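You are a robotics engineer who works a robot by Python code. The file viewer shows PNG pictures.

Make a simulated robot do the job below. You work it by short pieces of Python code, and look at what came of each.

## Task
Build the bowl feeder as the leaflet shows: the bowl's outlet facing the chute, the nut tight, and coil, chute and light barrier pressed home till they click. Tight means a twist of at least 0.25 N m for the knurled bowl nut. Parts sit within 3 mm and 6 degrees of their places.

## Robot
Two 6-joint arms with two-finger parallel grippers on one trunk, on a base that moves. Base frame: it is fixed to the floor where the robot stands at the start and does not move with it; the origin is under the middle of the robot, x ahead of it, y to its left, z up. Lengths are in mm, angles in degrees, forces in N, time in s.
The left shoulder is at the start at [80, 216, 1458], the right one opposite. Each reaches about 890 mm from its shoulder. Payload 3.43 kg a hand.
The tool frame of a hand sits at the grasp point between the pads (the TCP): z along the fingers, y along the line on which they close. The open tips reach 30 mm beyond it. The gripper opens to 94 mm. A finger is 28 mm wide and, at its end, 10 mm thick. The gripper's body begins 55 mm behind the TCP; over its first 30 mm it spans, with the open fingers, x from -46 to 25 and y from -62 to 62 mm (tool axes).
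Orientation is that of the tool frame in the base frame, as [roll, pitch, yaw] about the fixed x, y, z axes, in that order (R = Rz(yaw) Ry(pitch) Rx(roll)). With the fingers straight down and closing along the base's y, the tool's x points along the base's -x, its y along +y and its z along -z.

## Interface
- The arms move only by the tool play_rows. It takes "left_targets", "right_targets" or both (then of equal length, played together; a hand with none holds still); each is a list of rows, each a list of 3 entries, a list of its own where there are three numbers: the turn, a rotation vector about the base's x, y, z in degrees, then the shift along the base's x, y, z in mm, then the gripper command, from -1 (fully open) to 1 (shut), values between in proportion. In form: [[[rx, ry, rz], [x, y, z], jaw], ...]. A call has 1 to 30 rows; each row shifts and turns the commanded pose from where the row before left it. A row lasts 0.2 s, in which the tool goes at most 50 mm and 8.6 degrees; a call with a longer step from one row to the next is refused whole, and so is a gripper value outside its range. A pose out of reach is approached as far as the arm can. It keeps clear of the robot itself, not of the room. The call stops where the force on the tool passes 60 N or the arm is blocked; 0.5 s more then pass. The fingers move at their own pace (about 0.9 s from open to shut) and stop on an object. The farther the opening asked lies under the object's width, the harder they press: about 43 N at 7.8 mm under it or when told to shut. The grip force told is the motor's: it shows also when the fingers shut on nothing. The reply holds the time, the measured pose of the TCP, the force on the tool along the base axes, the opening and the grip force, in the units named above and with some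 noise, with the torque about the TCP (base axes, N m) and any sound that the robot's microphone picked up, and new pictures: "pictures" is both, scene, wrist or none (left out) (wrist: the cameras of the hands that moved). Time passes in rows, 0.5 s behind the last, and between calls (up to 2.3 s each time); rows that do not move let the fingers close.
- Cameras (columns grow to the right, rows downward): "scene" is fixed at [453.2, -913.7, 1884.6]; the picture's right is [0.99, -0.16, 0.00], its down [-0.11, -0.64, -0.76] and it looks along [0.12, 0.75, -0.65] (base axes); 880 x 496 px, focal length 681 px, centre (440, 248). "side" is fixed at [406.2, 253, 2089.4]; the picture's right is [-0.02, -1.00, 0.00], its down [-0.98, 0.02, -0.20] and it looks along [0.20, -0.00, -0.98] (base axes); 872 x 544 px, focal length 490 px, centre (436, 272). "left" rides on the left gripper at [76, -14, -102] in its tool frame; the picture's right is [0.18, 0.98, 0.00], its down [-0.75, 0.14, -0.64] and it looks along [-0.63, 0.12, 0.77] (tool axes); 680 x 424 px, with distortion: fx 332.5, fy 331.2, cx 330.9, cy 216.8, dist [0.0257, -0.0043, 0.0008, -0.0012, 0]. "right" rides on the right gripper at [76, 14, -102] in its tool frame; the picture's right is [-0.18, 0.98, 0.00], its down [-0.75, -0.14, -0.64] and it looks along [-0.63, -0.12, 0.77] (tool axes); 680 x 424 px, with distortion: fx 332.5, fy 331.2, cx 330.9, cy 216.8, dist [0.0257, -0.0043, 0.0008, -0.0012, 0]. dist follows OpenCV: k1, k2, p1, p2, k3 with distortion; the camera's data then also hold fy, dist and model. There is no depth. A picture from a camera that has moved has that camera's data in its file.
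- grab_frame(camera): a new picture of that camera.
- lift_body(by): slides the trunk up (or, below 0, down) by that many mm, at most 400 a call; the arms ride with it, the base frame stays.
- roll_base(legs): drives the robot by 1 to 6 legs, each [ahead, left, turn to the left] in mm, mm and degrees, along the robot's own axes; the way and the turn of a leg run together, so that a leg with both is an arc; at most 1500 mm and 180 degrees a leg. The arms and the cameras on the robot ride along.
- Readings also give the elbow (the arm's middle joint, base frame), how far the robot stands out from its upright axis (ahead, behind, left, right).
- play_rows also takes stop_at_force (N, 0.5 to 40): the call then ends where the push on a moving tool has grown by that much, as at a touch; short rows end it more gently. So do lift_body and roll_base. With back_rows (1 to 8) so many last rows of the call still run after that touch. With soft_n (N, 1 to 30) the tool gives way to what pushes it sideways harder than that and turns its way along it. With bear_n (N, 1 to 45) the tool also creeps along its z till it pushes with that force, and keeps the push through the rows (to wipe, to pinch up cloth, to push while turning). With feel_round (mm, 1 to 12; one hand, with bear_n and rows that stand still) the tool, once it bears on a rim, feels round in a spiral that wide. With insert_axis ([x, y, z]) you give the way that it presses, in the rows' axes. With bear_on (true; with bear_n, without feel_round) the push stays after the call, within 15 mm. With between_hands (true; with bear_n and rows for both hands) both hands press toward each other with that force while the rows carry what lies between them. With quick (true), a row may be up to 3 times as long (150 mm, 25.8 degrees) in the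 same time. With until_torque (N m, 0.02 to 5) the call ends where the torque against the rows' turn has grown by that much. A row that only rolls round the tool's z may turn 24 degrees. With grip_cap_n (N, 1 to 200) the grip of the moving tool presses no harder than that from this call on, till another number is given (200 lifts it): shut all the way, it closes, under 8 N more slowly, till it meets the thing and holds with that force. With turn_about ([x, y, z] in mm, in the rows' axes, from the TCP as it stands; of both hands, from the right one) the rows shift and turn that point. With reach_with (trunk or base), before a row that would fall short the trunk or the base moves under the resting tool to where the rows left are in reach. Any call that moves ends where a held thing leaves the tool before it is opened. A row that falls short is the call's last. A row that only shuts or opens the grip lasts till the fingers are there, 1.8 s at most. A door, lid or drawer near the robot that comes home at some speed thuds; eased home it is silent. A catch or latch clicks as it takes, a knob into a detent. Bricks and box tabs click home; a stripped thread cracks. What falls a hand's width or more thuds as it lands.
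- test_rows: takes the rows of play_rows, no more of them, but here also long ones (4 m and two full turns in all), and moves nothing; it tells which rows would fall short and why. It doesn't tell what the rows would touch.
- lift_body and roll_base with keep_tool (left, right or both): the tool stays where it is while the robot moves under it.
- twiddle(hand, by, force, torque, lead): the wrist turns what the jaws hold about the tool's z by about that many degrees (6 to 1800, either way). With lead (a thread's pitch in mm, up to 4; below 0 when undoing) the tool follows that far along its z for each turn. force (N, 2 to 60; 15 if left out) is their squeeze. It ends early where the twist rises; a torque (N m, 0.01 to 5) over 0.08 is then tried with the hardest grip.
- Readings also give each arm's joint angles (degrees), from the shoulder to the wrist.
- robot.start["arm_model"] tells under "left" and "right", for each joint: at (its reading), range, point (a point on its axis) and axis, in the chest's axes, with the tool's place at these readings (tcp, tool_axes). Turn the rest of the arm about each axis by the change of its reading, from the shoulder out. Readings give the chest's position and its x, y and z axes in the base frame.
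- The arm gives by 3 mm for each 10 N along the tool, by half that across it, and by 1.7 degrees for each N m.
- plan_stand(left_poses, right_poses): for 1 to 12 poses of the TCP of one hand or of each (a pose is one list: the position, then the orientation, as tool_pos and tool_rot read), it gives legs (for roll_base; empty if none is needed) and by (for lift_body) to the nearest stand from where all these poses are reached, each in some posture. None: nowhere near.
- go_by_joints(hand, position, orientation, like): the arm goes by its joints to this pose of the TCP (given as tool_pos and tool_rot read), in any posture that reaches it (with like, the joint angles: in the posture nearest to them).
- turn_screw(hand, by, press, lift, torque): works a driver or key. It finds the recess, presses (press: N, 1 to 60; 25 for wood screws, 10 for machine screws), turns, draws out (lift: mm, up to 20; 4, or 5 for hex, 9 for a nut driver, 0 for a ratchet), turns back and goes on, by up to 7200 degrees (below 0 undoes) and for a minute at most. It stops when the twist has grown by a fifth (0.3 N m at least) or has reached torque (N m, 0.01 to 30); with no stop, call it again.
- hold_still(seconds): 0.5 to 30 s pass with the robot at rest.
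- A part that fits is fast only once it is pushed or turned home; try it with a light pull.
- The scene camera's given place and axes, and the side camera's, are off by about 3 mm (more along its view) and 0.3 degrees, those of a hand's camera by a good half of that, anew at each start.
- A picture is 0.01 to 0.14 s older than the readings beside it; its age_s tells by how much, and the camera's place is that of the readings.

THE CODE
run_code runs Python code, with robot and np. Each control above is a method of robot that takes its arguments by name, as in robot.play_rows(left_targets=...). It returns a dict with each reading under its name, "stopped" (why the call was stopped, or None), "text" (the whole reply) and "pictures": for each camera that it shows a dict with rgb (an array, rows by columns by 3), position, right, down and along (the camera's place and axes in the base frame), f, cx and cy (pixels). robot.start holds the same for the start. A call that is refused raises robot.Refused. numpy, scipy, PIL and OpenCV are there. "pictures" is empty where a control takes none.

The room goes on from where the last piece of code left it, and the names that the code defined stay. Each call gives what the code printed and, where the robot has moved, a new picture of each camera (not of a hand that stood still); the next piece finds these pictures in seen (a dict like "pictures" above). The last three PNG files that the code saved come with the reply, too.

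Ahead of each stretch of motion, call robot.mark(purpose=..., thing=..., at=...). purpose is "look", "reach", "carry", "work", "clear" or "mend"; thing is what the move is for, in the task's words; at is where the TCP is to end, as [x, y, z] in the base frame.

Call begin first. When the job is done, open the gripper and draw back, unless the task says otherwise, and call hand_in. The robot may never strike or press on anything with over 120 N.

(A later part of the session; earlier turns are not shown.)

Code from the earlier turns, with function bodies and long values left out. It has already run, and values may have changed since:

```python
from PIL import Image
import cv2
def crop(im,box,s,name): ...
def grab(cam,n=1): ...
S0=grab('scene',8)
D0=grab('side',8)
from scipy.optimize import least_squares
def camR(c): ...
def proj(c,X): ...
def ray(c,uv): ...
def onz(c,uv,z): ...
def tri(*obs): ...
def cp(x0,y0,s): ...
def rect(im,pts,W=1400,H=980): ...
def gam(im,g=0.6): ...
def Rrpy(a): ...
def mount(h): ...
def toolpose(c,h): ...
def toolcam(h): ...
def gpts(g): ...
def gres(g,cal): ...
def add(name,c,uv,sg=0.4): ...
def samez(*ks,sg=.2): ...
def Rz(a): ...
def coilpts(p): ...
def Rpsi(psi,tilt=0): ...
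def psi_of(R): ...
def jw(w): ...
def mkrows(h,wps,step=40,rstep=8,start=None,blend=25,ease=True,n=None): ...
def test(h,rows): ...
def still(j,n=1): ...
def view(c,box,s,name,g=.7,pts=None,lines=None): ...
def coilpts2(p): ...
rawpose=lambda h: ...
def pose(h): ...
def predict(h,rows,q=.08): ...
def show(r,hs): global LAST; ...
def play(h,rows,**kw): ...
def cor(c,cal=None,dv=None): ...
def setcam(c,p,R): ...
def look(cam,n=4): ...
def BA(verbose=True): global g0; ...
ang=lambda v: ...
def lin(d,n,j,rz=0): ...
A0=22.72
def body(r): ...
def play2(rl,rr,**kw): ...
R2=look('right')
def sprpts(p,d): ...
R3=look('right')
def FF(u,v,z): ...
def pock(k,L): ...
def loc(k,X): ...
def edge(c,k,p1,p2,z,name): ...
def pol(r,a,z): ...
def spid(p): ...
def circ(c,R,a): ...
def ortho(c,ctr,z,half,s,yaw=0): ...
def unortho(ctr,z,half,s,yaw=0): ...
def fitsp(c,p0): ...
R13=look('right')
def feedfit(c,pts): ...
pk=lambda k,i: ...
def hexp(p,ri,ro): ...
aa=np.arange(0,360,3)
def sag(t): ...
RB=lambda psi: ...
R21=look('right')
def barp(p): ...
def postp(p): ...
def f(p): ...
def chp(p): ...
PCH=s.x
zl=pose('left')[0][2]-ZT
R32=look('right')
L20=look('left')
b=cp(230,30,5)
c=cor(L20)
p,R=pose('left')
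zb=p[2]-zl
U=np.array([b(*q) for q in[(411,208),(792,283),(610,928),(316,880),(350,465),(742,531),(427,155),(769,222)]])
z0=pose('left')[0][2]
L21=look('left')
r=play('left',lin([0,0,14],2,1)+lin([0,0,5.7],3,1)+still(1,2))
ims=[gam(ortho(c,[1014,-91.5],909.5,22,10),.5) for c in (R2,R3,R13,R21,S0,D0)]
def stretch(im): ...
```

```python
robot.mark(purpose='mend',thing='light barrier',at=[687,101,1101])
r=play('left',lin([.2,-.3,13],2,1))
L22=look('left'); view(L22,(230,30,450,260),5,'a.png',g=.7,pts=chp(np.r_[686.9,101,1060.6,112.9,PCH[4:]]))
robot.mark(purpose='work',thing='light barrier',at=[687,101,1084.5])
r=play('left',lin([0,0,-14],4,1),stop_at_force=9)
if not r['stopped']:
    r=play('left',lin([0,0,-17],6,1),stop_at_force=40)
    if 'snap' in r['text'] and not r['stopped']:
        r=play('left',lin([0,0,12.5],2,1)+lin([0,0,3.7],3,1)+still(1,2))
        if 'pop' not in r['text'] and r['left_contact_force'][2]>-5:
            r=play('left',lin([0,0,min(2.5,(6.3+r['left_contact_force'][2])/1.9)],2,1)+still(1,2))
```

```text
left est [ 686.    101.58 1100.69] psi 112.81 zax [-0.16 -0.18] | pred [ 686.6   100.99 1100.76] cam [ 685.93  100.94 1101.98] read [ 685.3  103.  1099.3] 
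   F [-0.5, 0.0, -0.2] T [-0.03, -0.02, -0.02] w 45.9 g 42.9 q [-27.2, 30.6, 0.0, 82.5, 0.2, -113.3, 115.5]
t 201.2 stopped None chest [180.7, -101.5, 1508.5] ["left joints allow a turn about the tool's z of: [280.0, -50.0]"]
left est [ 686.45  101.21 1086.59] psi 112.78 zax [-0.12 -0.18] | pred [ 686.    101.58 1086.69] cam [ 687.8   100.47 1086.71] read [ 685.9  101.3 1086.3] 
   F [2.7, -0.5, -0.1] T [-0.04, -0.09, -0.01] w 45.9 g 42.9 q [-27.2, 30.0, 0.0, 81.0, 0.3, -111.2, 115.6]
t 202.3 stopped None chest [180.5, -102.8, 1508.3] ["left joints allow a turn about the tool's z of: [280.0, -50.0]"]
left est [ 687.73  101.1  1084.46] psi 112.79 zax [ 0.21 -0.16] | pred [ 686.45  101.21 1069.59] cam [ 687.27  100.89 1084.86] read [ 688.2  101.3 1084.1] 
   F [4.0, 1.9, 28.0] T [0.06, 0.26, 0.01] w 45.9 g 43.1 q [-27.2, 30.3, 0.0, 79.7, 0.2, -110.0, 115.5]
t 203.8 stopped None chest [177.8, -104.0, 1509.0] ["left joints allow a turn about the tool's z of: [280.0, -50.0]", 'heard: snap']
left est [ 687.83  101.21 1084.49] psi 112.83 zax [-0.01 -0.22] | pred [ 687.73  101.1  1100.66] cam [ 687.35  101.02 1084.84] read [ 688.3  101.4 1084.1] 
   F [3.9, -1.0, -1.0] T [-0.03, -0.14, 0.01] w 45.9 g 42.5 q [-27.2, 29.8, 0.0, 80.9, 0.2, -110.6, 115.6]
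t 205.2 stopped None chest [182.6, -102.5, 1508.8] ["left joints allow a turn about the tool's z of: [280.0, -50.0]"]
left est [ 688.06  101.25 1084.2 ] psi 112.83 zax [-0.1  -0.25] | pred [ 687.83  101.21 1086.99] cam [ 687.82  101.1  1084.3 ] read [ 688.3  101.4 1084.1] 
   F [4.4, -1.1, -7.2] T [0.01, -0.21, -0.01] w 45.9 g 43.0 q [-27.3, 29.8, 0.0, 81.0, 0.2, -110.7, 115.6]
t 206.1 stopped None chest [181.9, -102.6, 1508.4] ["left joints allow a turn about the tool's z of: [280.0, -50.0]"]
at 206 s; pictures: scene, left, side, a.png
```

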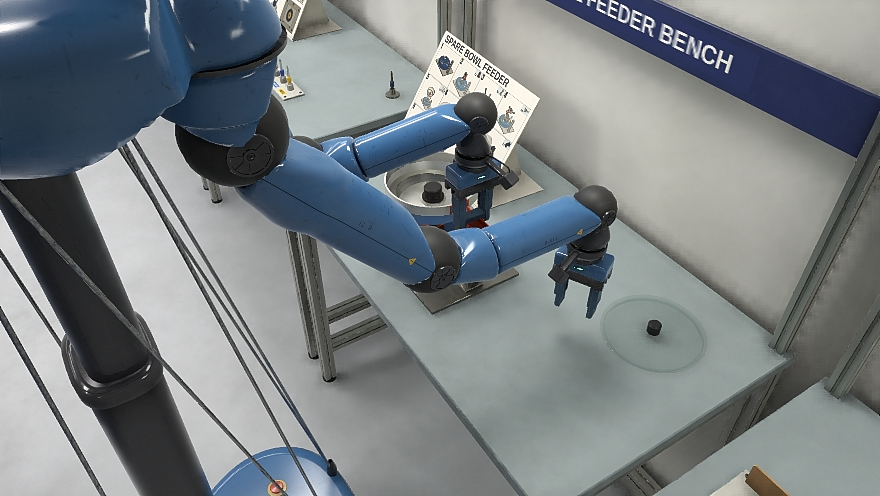

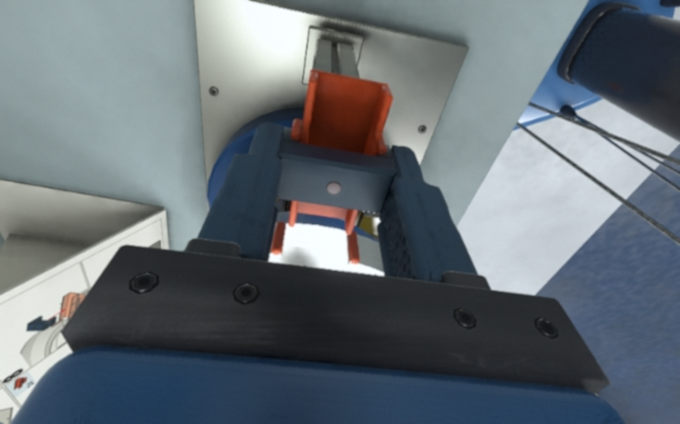

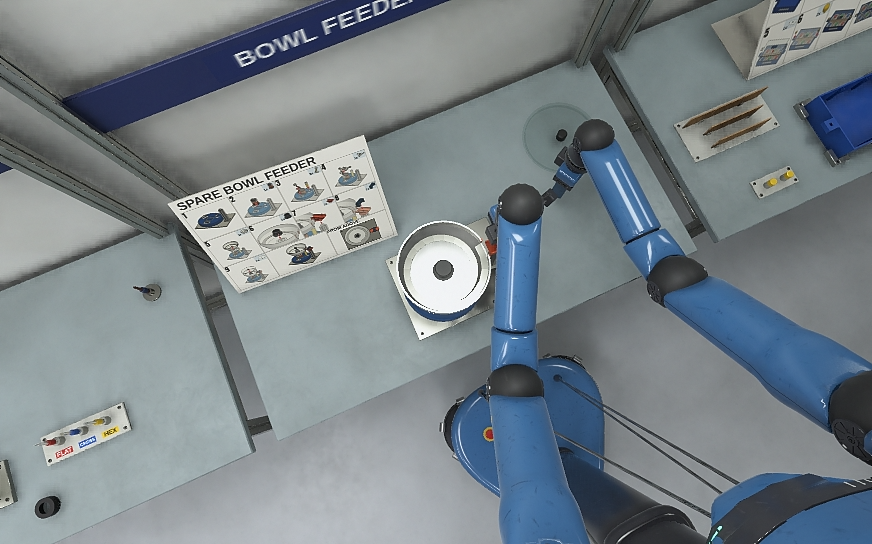

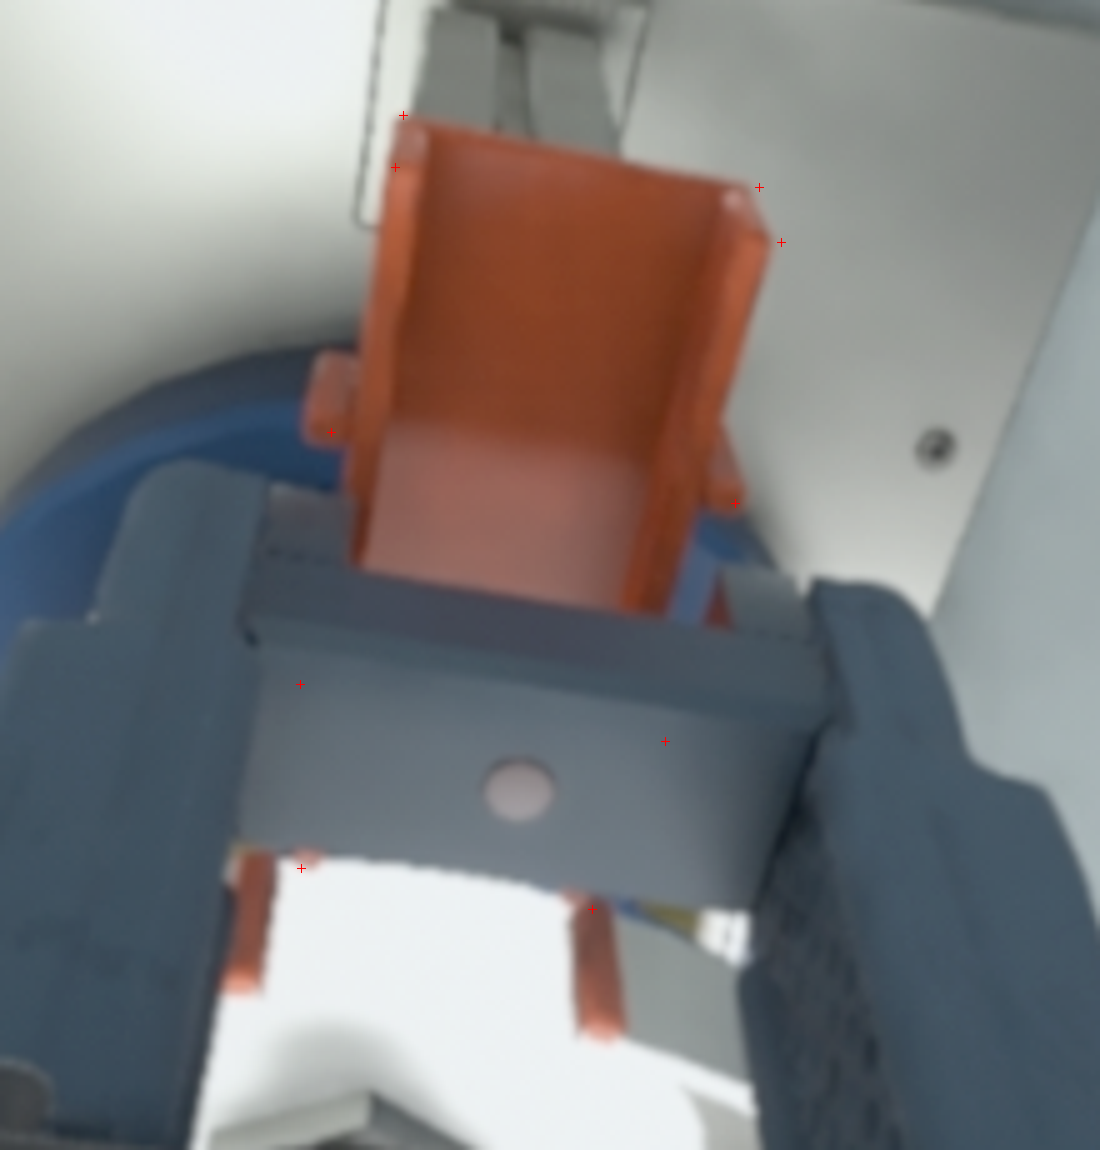

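```python
robot.mark(purpose='clear',thing='light barrier',at=[500,480,1070])
play('left',lin([1,0,-3],1,jw(64))+still(jw(64)))
L23=look('left')
rl=mkrows('left',[([689,101,1112],None,None),([717,140,1117],None,None),([724,250,1119],98,None),([662,368,1116],80,jw(80)),([500,480,1070],60,-1)],step=36,blend=10)
t=test('left',rl)
if 'every row' in t['text']:
    r=play('left',rl)
    if np.linalg.norm(pose('left')[0]-[500,480,1070])<10:
        robot.mark(purpose='reach',thing='lid',at=[1014,-91,922])
        body(robot.roll_base(legs=[[63,-140.5,13.3]]))
R33=look('right'); S7=look('scene'); D8=look('side'); view(D8,(385,205,545,345),8,'a.png',g=1.3); view(R33,(0,0,680,424),2,'b.png',g=.8,lines=[circ([1014.5,-91.2,910],10,aa)])
```

```text
left est [ 688.04  100.28 1085.83] psi 112.87 zax [-0.07 -0.19] | pred [ 689.06  101.25 1081.2 ] cam [ 687.77   99.96 1085.08] read [ 688.3  100.6 1086.6] 
   F [0.2, 1.2, -0.1] T [-0.01, -0.04, 0.01] w 64.1 g 0.0 q [-27.4, 30.1, 0.0, 80.5, 0.2, -110.7, 115.7]
t 207.6 stopped None chest [180.9, -103.4, 1508.7] ["left joints allow a turn about the tool's z of: [280.0, -50.0]"]
16 rows: every row is in reach
left est [ 500.18  480.25 1070.05] psi 60.00 zax [0.05 0.12] | pred [ 500.  480. 1070.] cam [ 501.1   480.34 1070.07] read [ 499.5  480.5 1070.1] 
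   F [0.1, -0.4, -0.1] T [-0.02, 0.01, 0.0] w 93.1 g 0.0 q [22.0, 23.5, 0.0, 88.4, 0.0, -111.8, 13.5]
t 211.3 stopped None chest [180.7, -103.2, 1508.7] ["left joints allow a turn about the tool's z of: [180.0, -150.0]"]
left est [ 485.71  448.78 1070.23] psi 73.36 zax [-0.16  0.29] | pred [ 500.18  480.25 1070.05] cam [ 485.38  448.76 1070.86] read [ 486.   448.7 1069.6] 
   F [-0.6, 0.0, -0.4] T [0.0, -0.01, 0.0] w 93.1 g 0.1 q [21.9, 23.6, 0.0, 88.4, -0.1, -111.8, 13.6]
right est [955.6   -5.25 988.61] psi 63.19 zax [-0.12 -0.28] | pred [851.87 -70.1  992.  ] cam [956.31  -5.31 988.5 ] read [955.2  -5.  988.7] 
   F [0.1, 0.2, -0.1] T [0.01, 0.02, -0.02] w 52.0 g 0.0 q [3.4, 33.0, 0.0, 58.5, -0.2, -91.7, -28.8]
t 213.3 stopped None chest [309.2, -191.8, 1508.5] []
[306.6, -190.7, 37.7] [-840.0, 0.0] [329.8, 181.6, 1190.8] [690.6, -182.2, 1225.1]
at 213 s; pictures: scene, right, left, side, a.png, b.png
```

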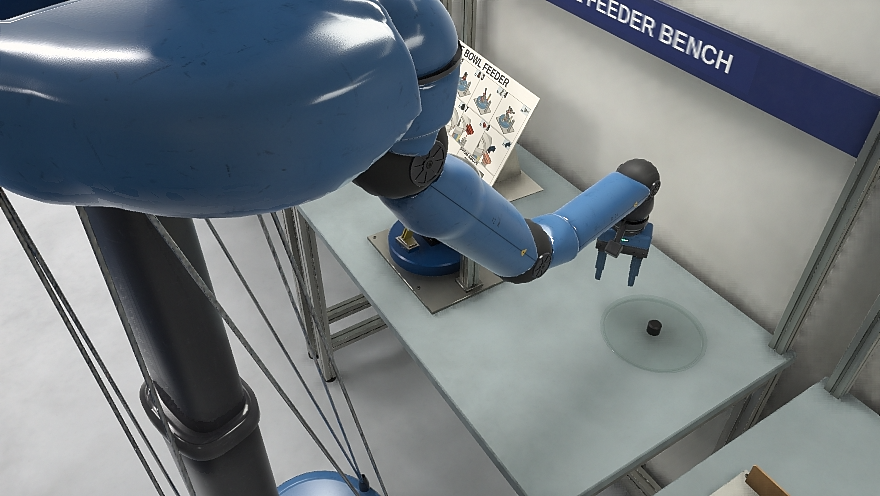

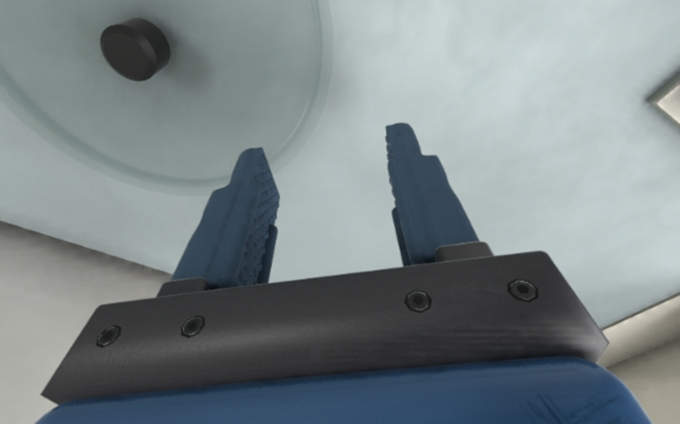

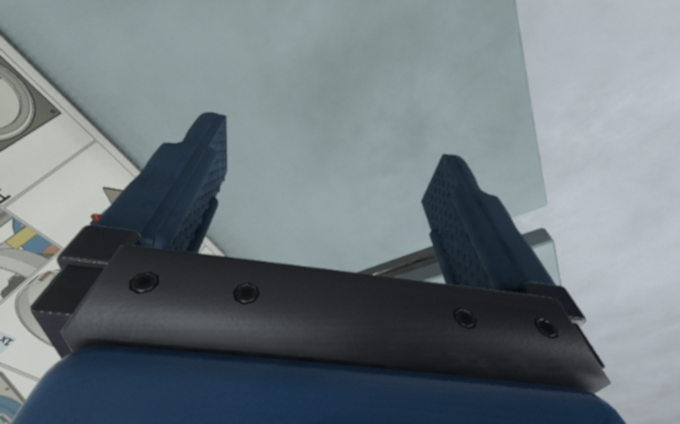

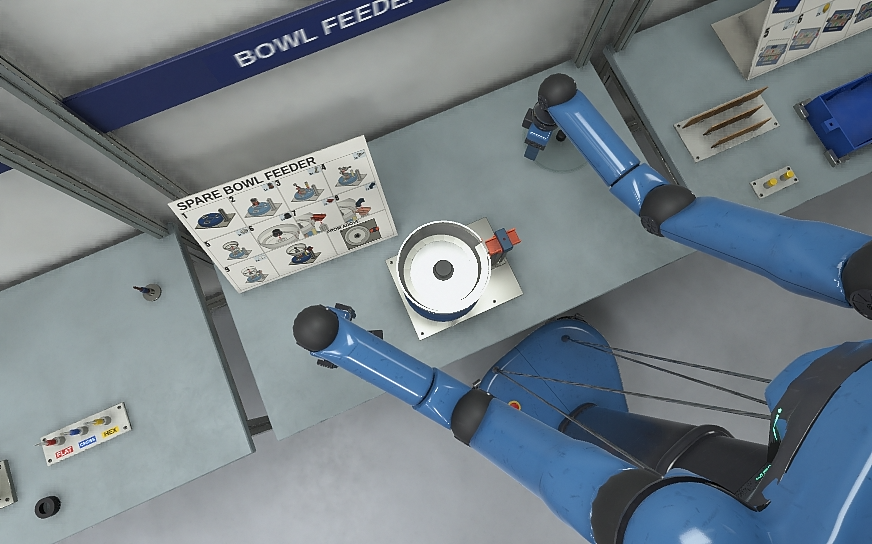

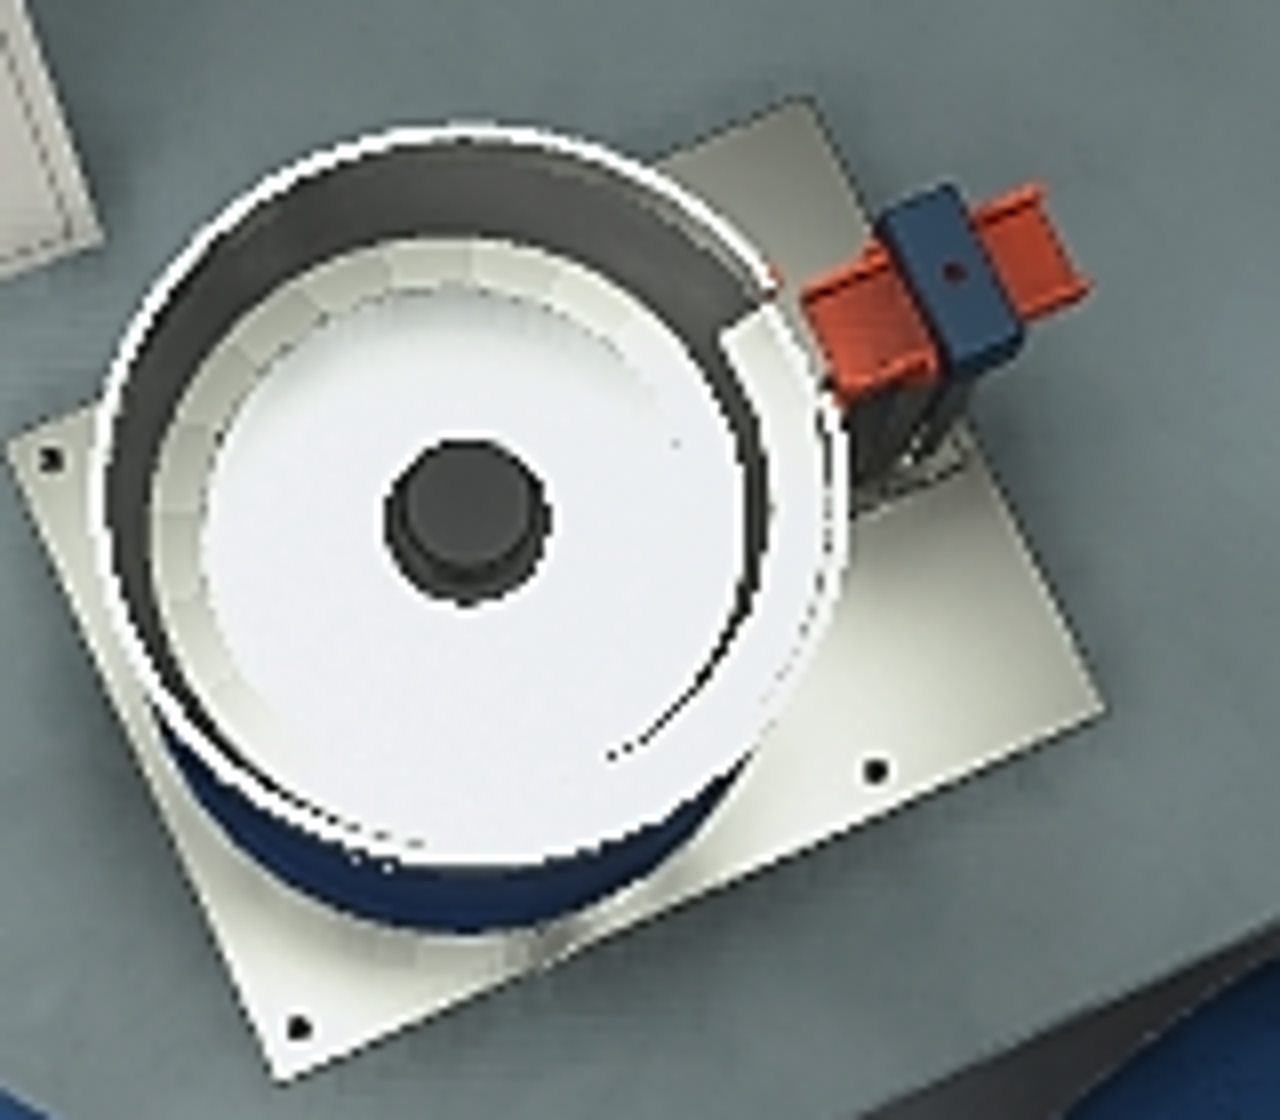

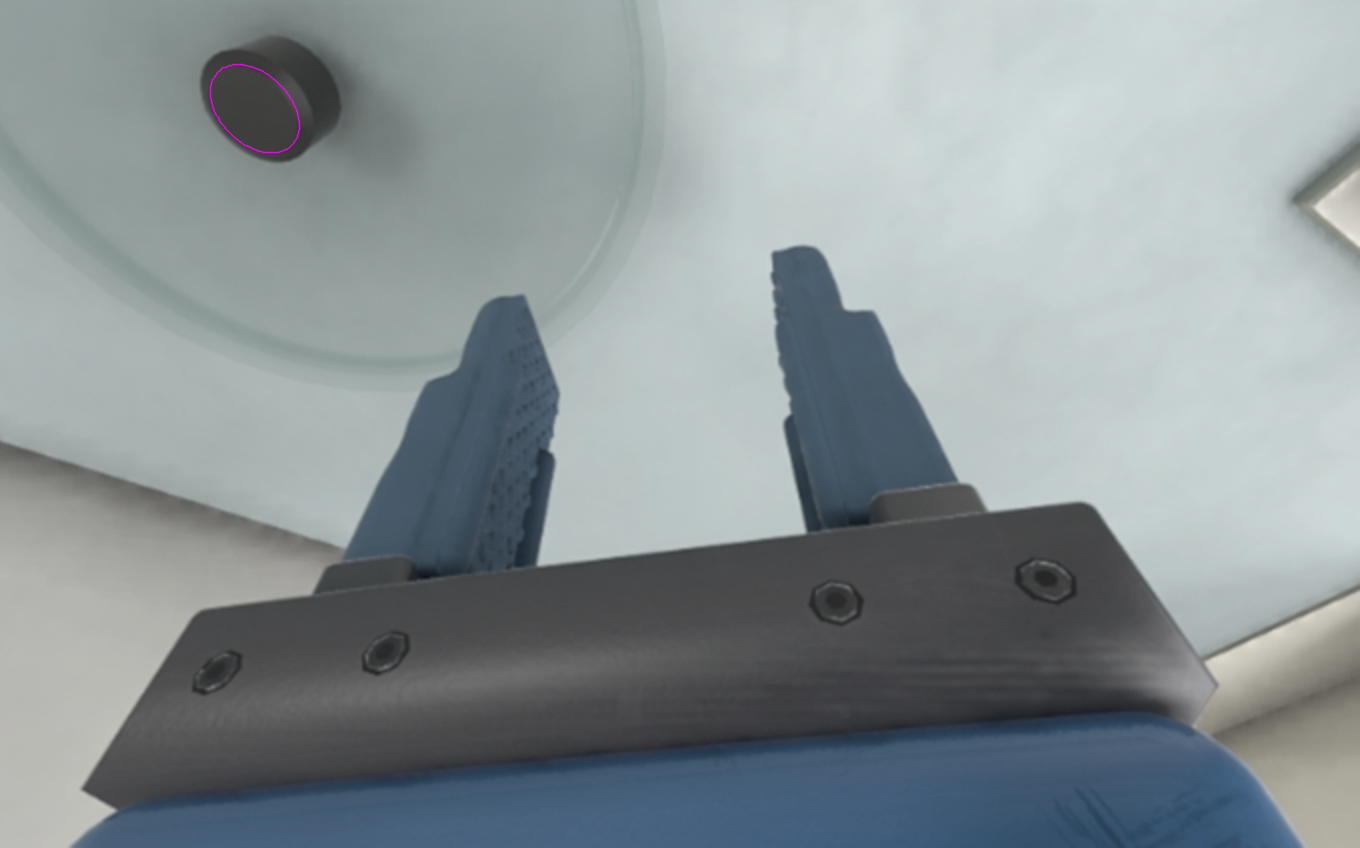

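```python
print(pose('right'))
print(LAST['text'])
```

```text
(array([955.6 ,  -5.25, 988.61]), array([[-0.45, -0.89, -0.  ],
       [-0.89,  0.45, -0.  ],
       [ 0.01, -0.  , -1.  ]]))
time: 213.3
left_tool_pos: [486.0, 448.7, 1069.6]
left_tool_rot: [179.7, 0.3, -106.6]
left_contact_force: [-0.6, 0.0, -0.4]
left_torque: [0.0, -0.01, 0.0]
left_width: 93.1
left_grasp_force: 0.1
left_joint angles: [21.9, 23.6, 0.0, 88.4, -0.1, -111.8, 13.6]
left_elbow: [329.8, 181.6, 1190.8]
right_tool_pos: [955.2, -5.0, 988.7]
right_tool_rot: [-180.0, -0.3, -116.8]
right_contact_force: [0.1, 0.2, -0.1]
right_torque: [0.01, 0.02, -0.02]
right_width: 52.0
right_grasp_force: 0.0
right_joint angles: [3.4, 33.0, 0.0, 58.5, -0.2, -91.7, -28.8]
right_elbow: [690.6, -182.2, 1225.1]
trunk travel left (down, up): [-840.0, 0.0]
robot x, y, heading: [306.6, -190.7, 37.7]
stands out: [675.0, 400.0, 456.0, 368.0]
chest position: [309.2, -191.8, 1508.5]
chest axes: [[0.7899, 0.6132, -0.0013], [-0.6132, 0.7899, 0.0011], [0.0017, 0.0, 1.0]]
at 213 s; pictures: none, as the robot has not moved
```

```python
c=look('right'); s_=look('side')
K=np.array([1014.5,-91.2])
aa=np.arange(0,360,10)
view(c,(0,0,680,424),2,'a.png',lines=[circ([K[0],K[1],910],12,aa),circ([K[0],K[1],889],102,aa)])
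view(s_,(0,0,872,544),1.6,'b.png',lines=[circ([K[0],K[1],889],102,aa),circ([632.1,230.9,1073],100,aa)])
rows=mkrows('right',[([K[0],K[1],965],63.2,jw(52)),([K[0],K[1],922],None,None)],step=30)
test('right',rows)
r2=mkrows('right',[([K[0],K[1],1060],None,None),([900,90,1126],None,None),([760,195,1126],None,None),([632.1,230.9,1126],None,None)],start=(np.array([K[0],K[1],922]),Rpsi(63.2)),step=45)
test('right',rows+r2)
```

```text
6 rows: every row is in reach
22 rows: every row is in reach
at 213 s; pictures: scene, side, a.png, b.png
```

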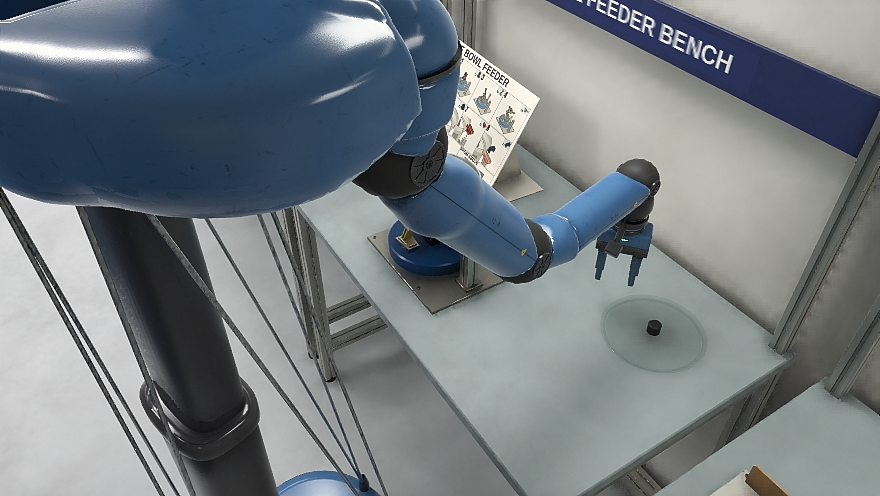

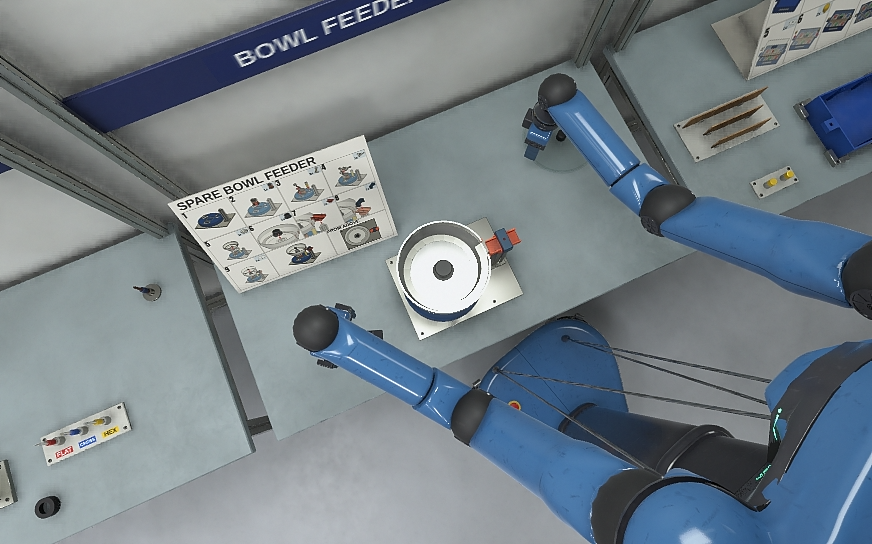

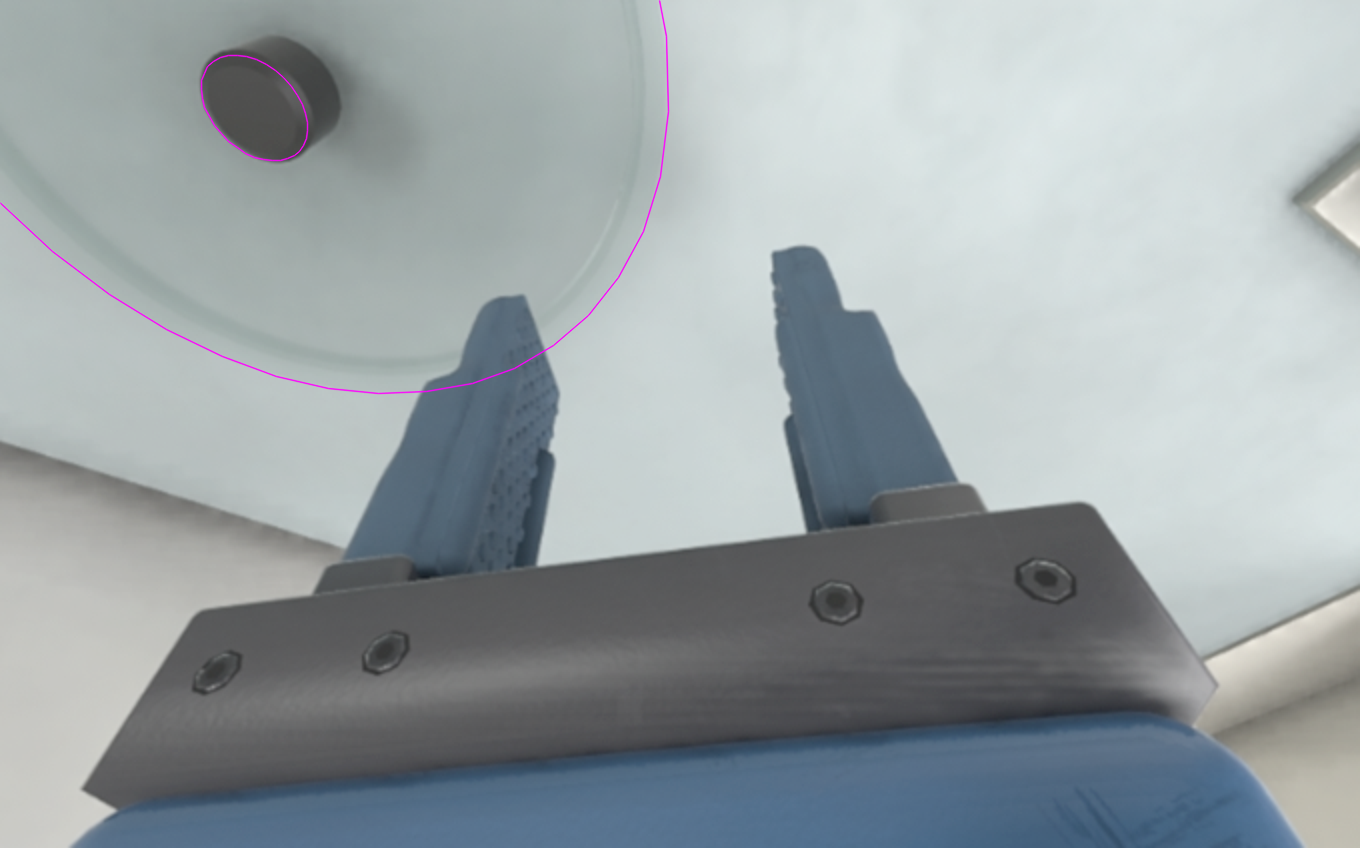

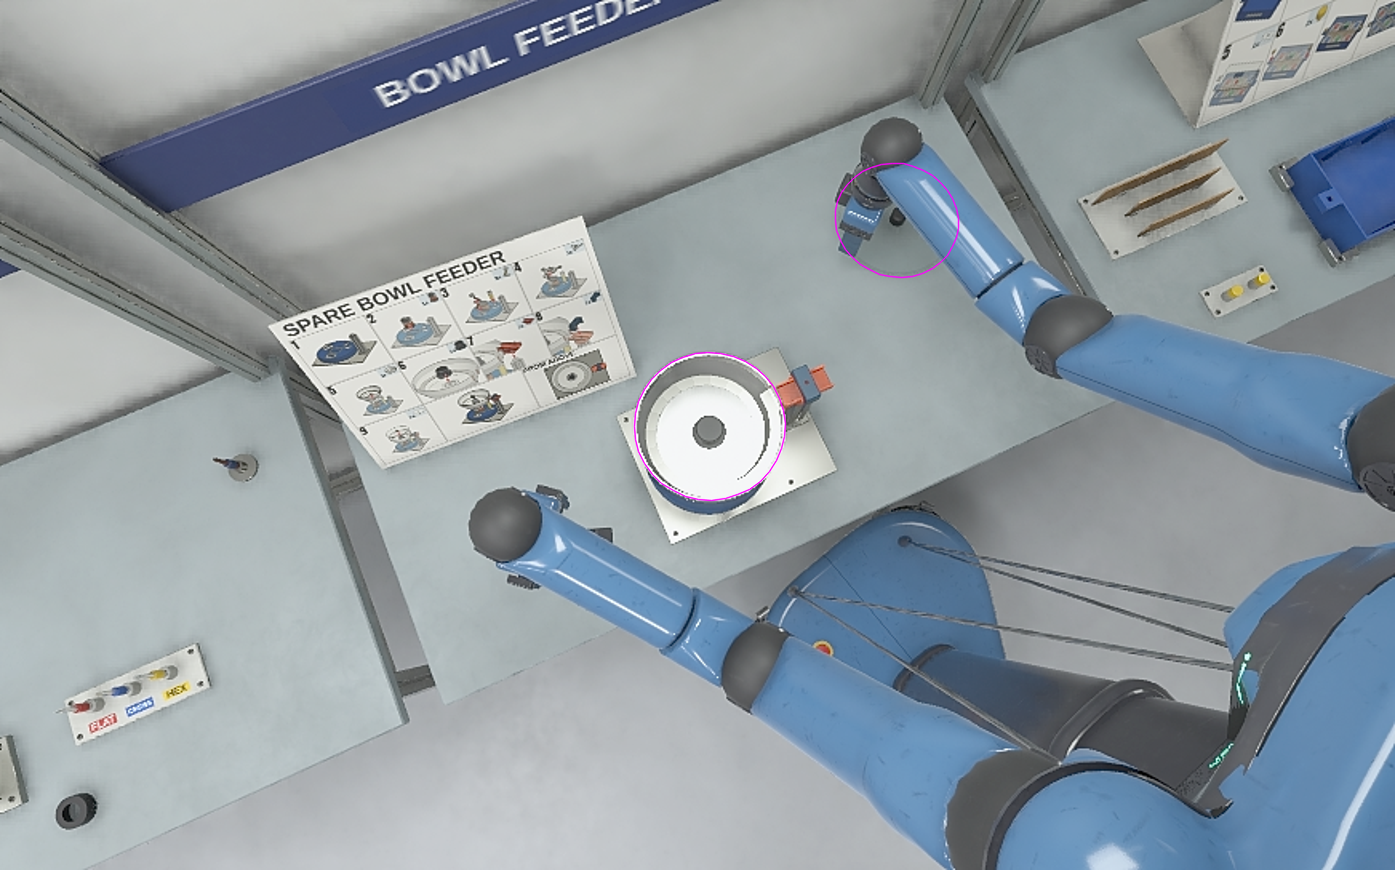

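```python
robot.mark(purpose='reach',thing='lid',at=[K[0],K[1],923])
rows=mkrows('right',[([K[0],K[1],972],63.2,jw(52)),([K[0],K[1],923],None,None)],step=30,blend=18)
r=play('right',rows)
c=look('right')
view(c,(140,60,540,330),3,'a.png',lines=[circ([K[0],K[1],910],12,aa),circ([K[0],K[1],889],12,aa)],pts=[[*pose('right')[0][:2],910]])
```

```text
right est [1013.21  -90.54  925.8 ] psi 63.28 zax [-0.17 -0.36] | pred [1014.5  -91.2  923. ] cam [1013.42  -91.58  925.81] read [1013.   -89.5  925.8] 
   F [-0.6, -0.5, -0.1] T [0.01, 0.01, -0.02] w 52.0 g 0.1 q [14.2, 40.3, 0.0, 33.3, -0.3, -73.9, -39.6]
t 215.0 stopped None chest [307.7, -190.3, 1507.5] ["right joints allow a turn about the tool's z of: [210.0, -130.0]"]
at 215 s; pictures: scene, right, side, a.png
```

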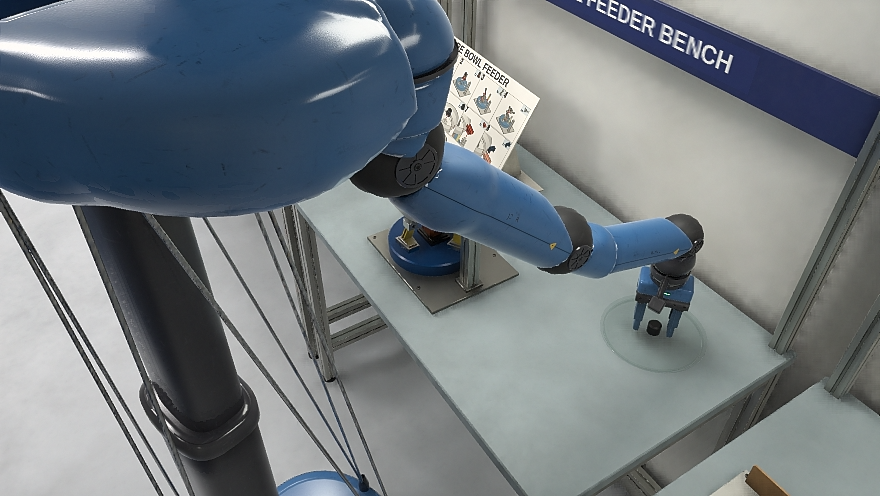

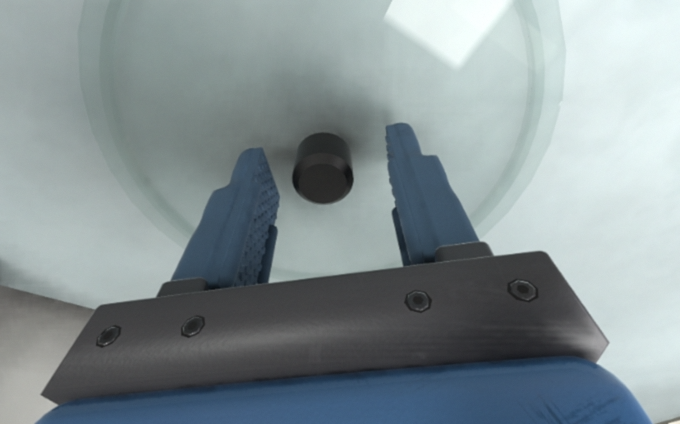

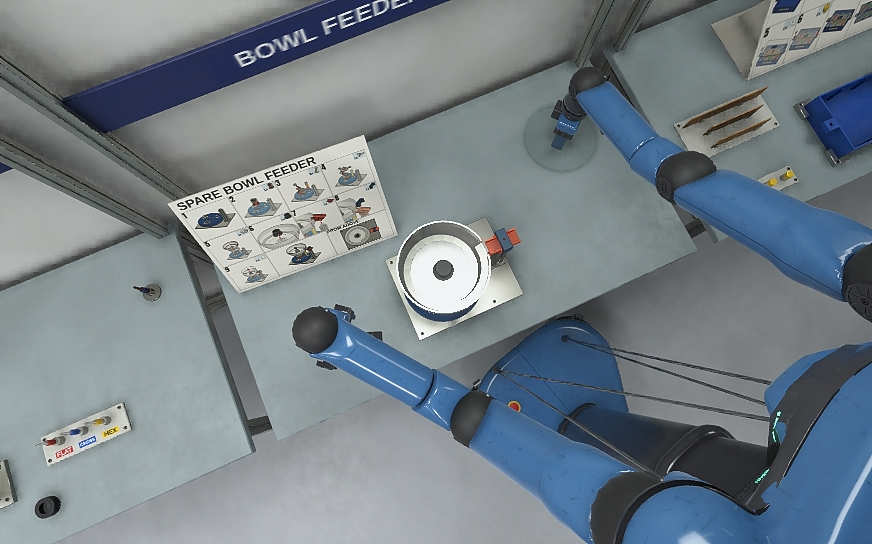

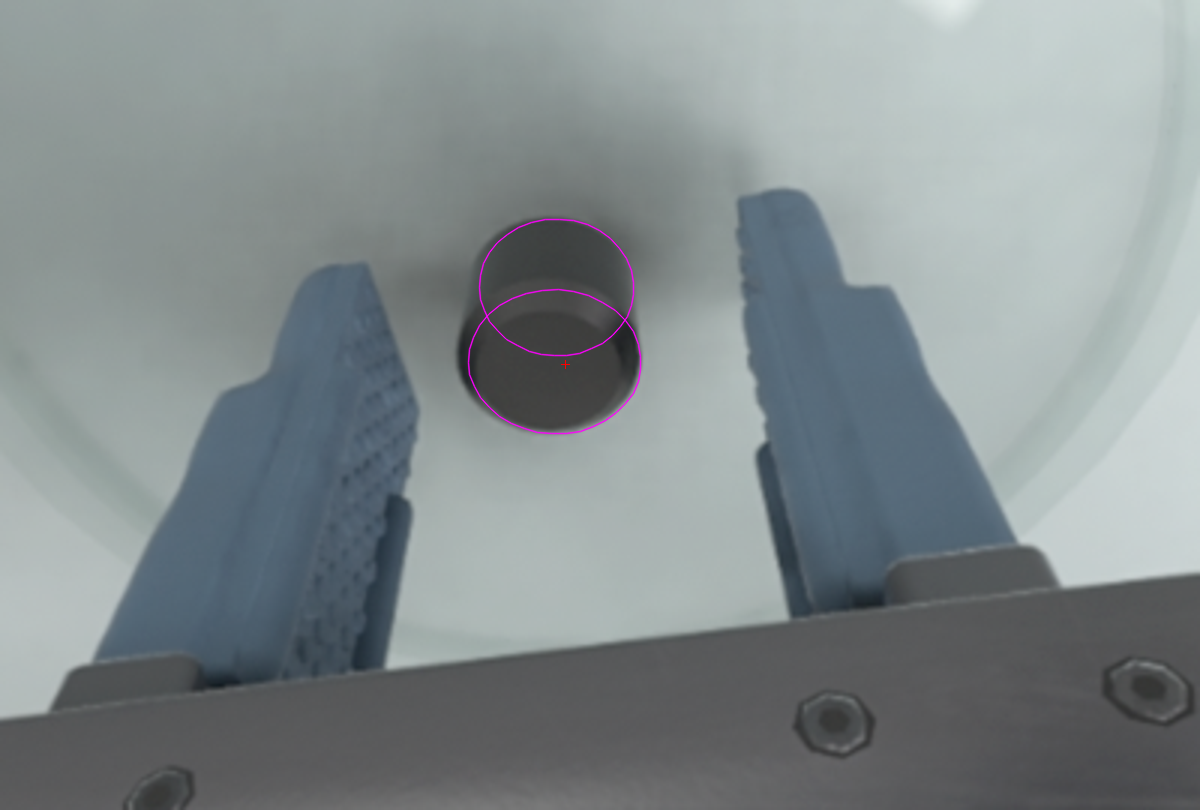

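```python
P=[]
for i in range(8):
    r=robot.grab_frame(camera='right'); cc=r['pictures']['right']
    P.append(np.array(cc['position'])-pose('right')[1]@np.array([76,14,-102]))
print(np.round(P,1), r.get('right_tool_pos'))
```

```text
[[1013.3  -91.1  926. ]
 [1013.3  -91.1  926. ]
 [1013.3  -91.1  926. ]
 [1013.3  -91.1  926. ]
 [1013.3  -91.1  926. ]
 [1013.3  -91.1  926. ]
 [1013.3  -91.1  926. ]
 [1013.3  -91.1  926. ]] None
at 215 s; pictures: none, as the robot has not moved
```

```python
rows=[[[0,0,0],[0.8,-0.4,-2.0],jw(38)],[[0,0,0],[0,0,0],1.0]]
r=play('right',rows,grip_cap_n=200)
c=look('right')
view(c,(140,60,540,330),3,'a.png',lines=[circ([K[0],K[1],910],12,aa),circ([K[0],K[1],889],12,aa)],pts=[[*pose('right')[0][:2],910]])
```

```text
right est [1013.67  -91.01  923.45] psi 63.32 zax [-0.09 -0.17] | pred [1014.01  -90.94  923.8 ] cam [1013.11  -91.31  922.74] read [1013.8  -90.8  923.7] 
   F [0.6, -0.6, 0.5] T [0.02, -0.02, -0.02] w 24.6 g 42.2 q [14.3, 40.5, 0.0, 32.5, 0.0, -73.1, -39.8]
t 215.7 stopped None chest [307.8, -190.6, 1507.5] ["right joints allow a turn about the tool's z of: [210.0, -130.0]"]
at 216 s; pictures: scene, right, side, a.png
```

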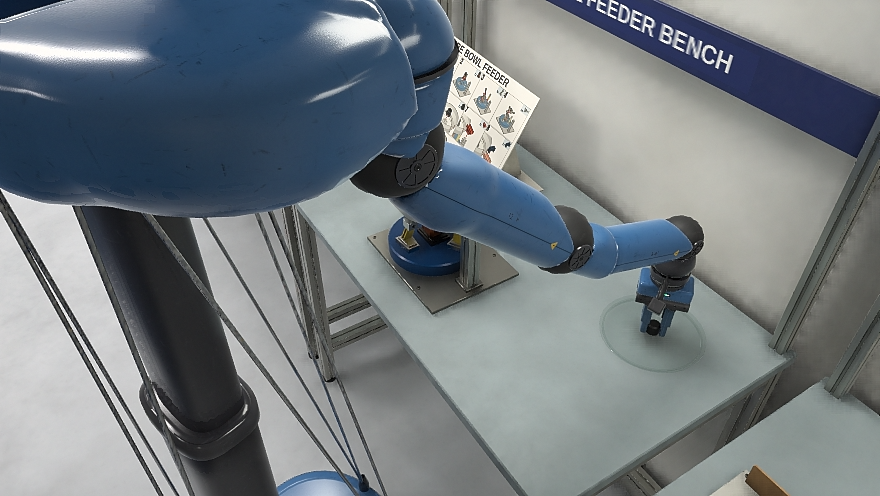

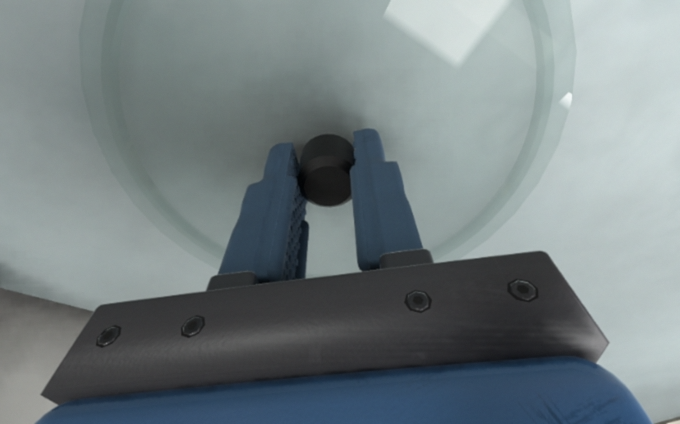

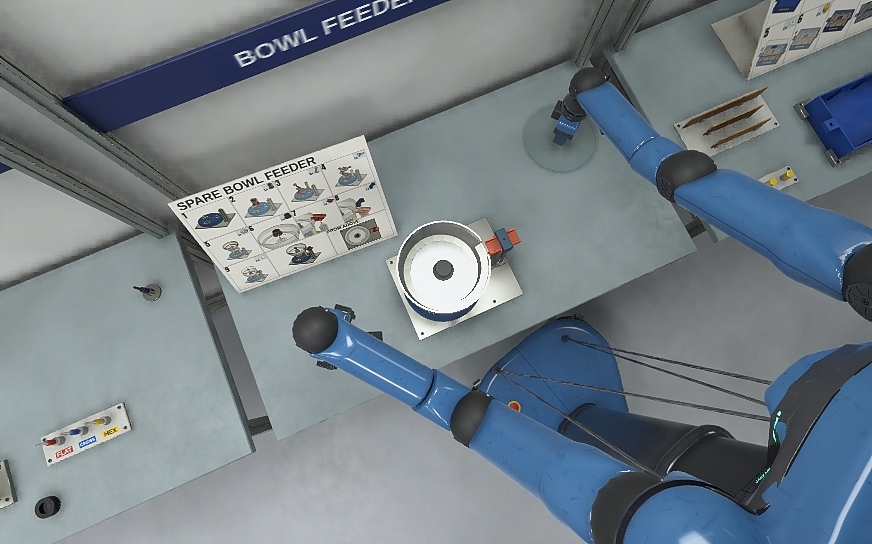

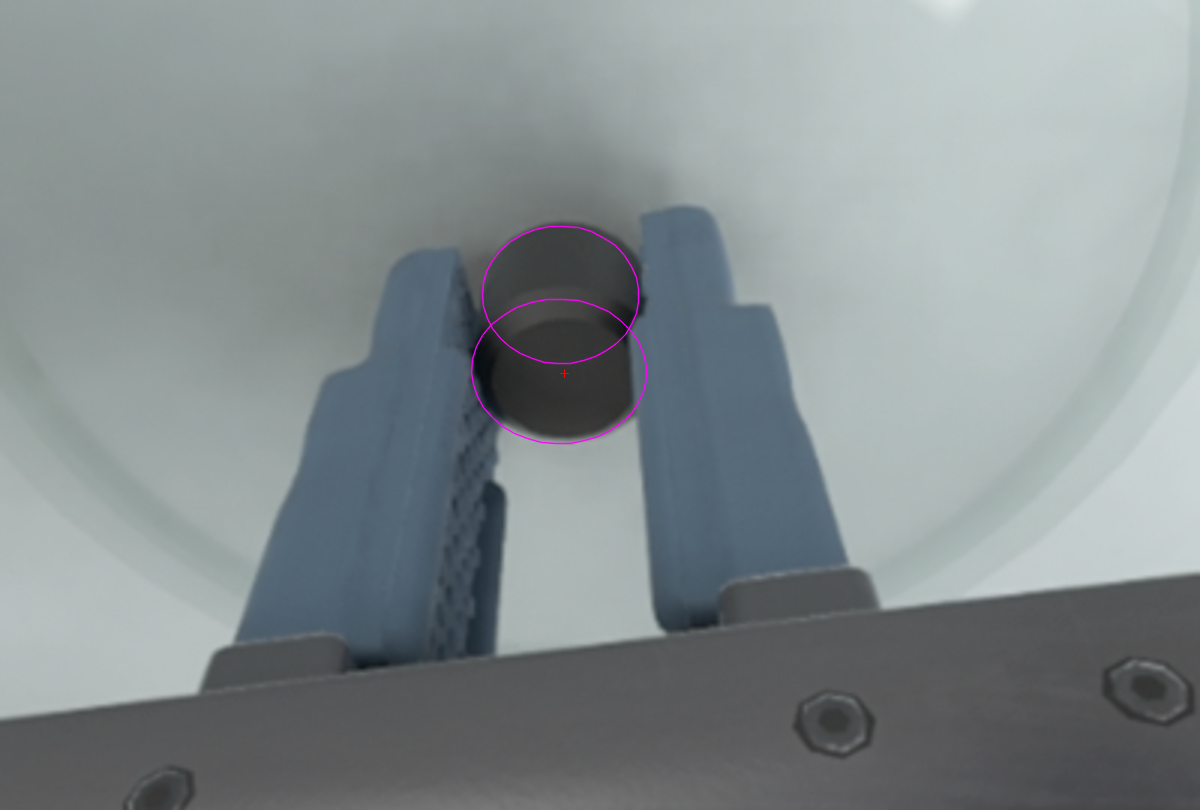

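```python
CL0=c; PL0=pose('right')
B=np.array([632.1,230.9])
for zc,ze in ((1145,1135),(1140,1130),(1135,1128)):
    rows=mkrows('right',[([K[0]-1,K[1],1000],None,None),([915,85,zc],None,None),([775,195,zc],None,None),([B[0],B[1],ze],63.2,None)],step=42,blend=40)
    test('right',rows)
sc=look('scene'); view(sc,(580,280,730,390),8,'a.png',g=1.0)
```

```text
17 rows: every row is in reach
17 rows: every row is in reach
17 rows: every row is in reach
at 216 s; pictures: scene, side, a.png
```

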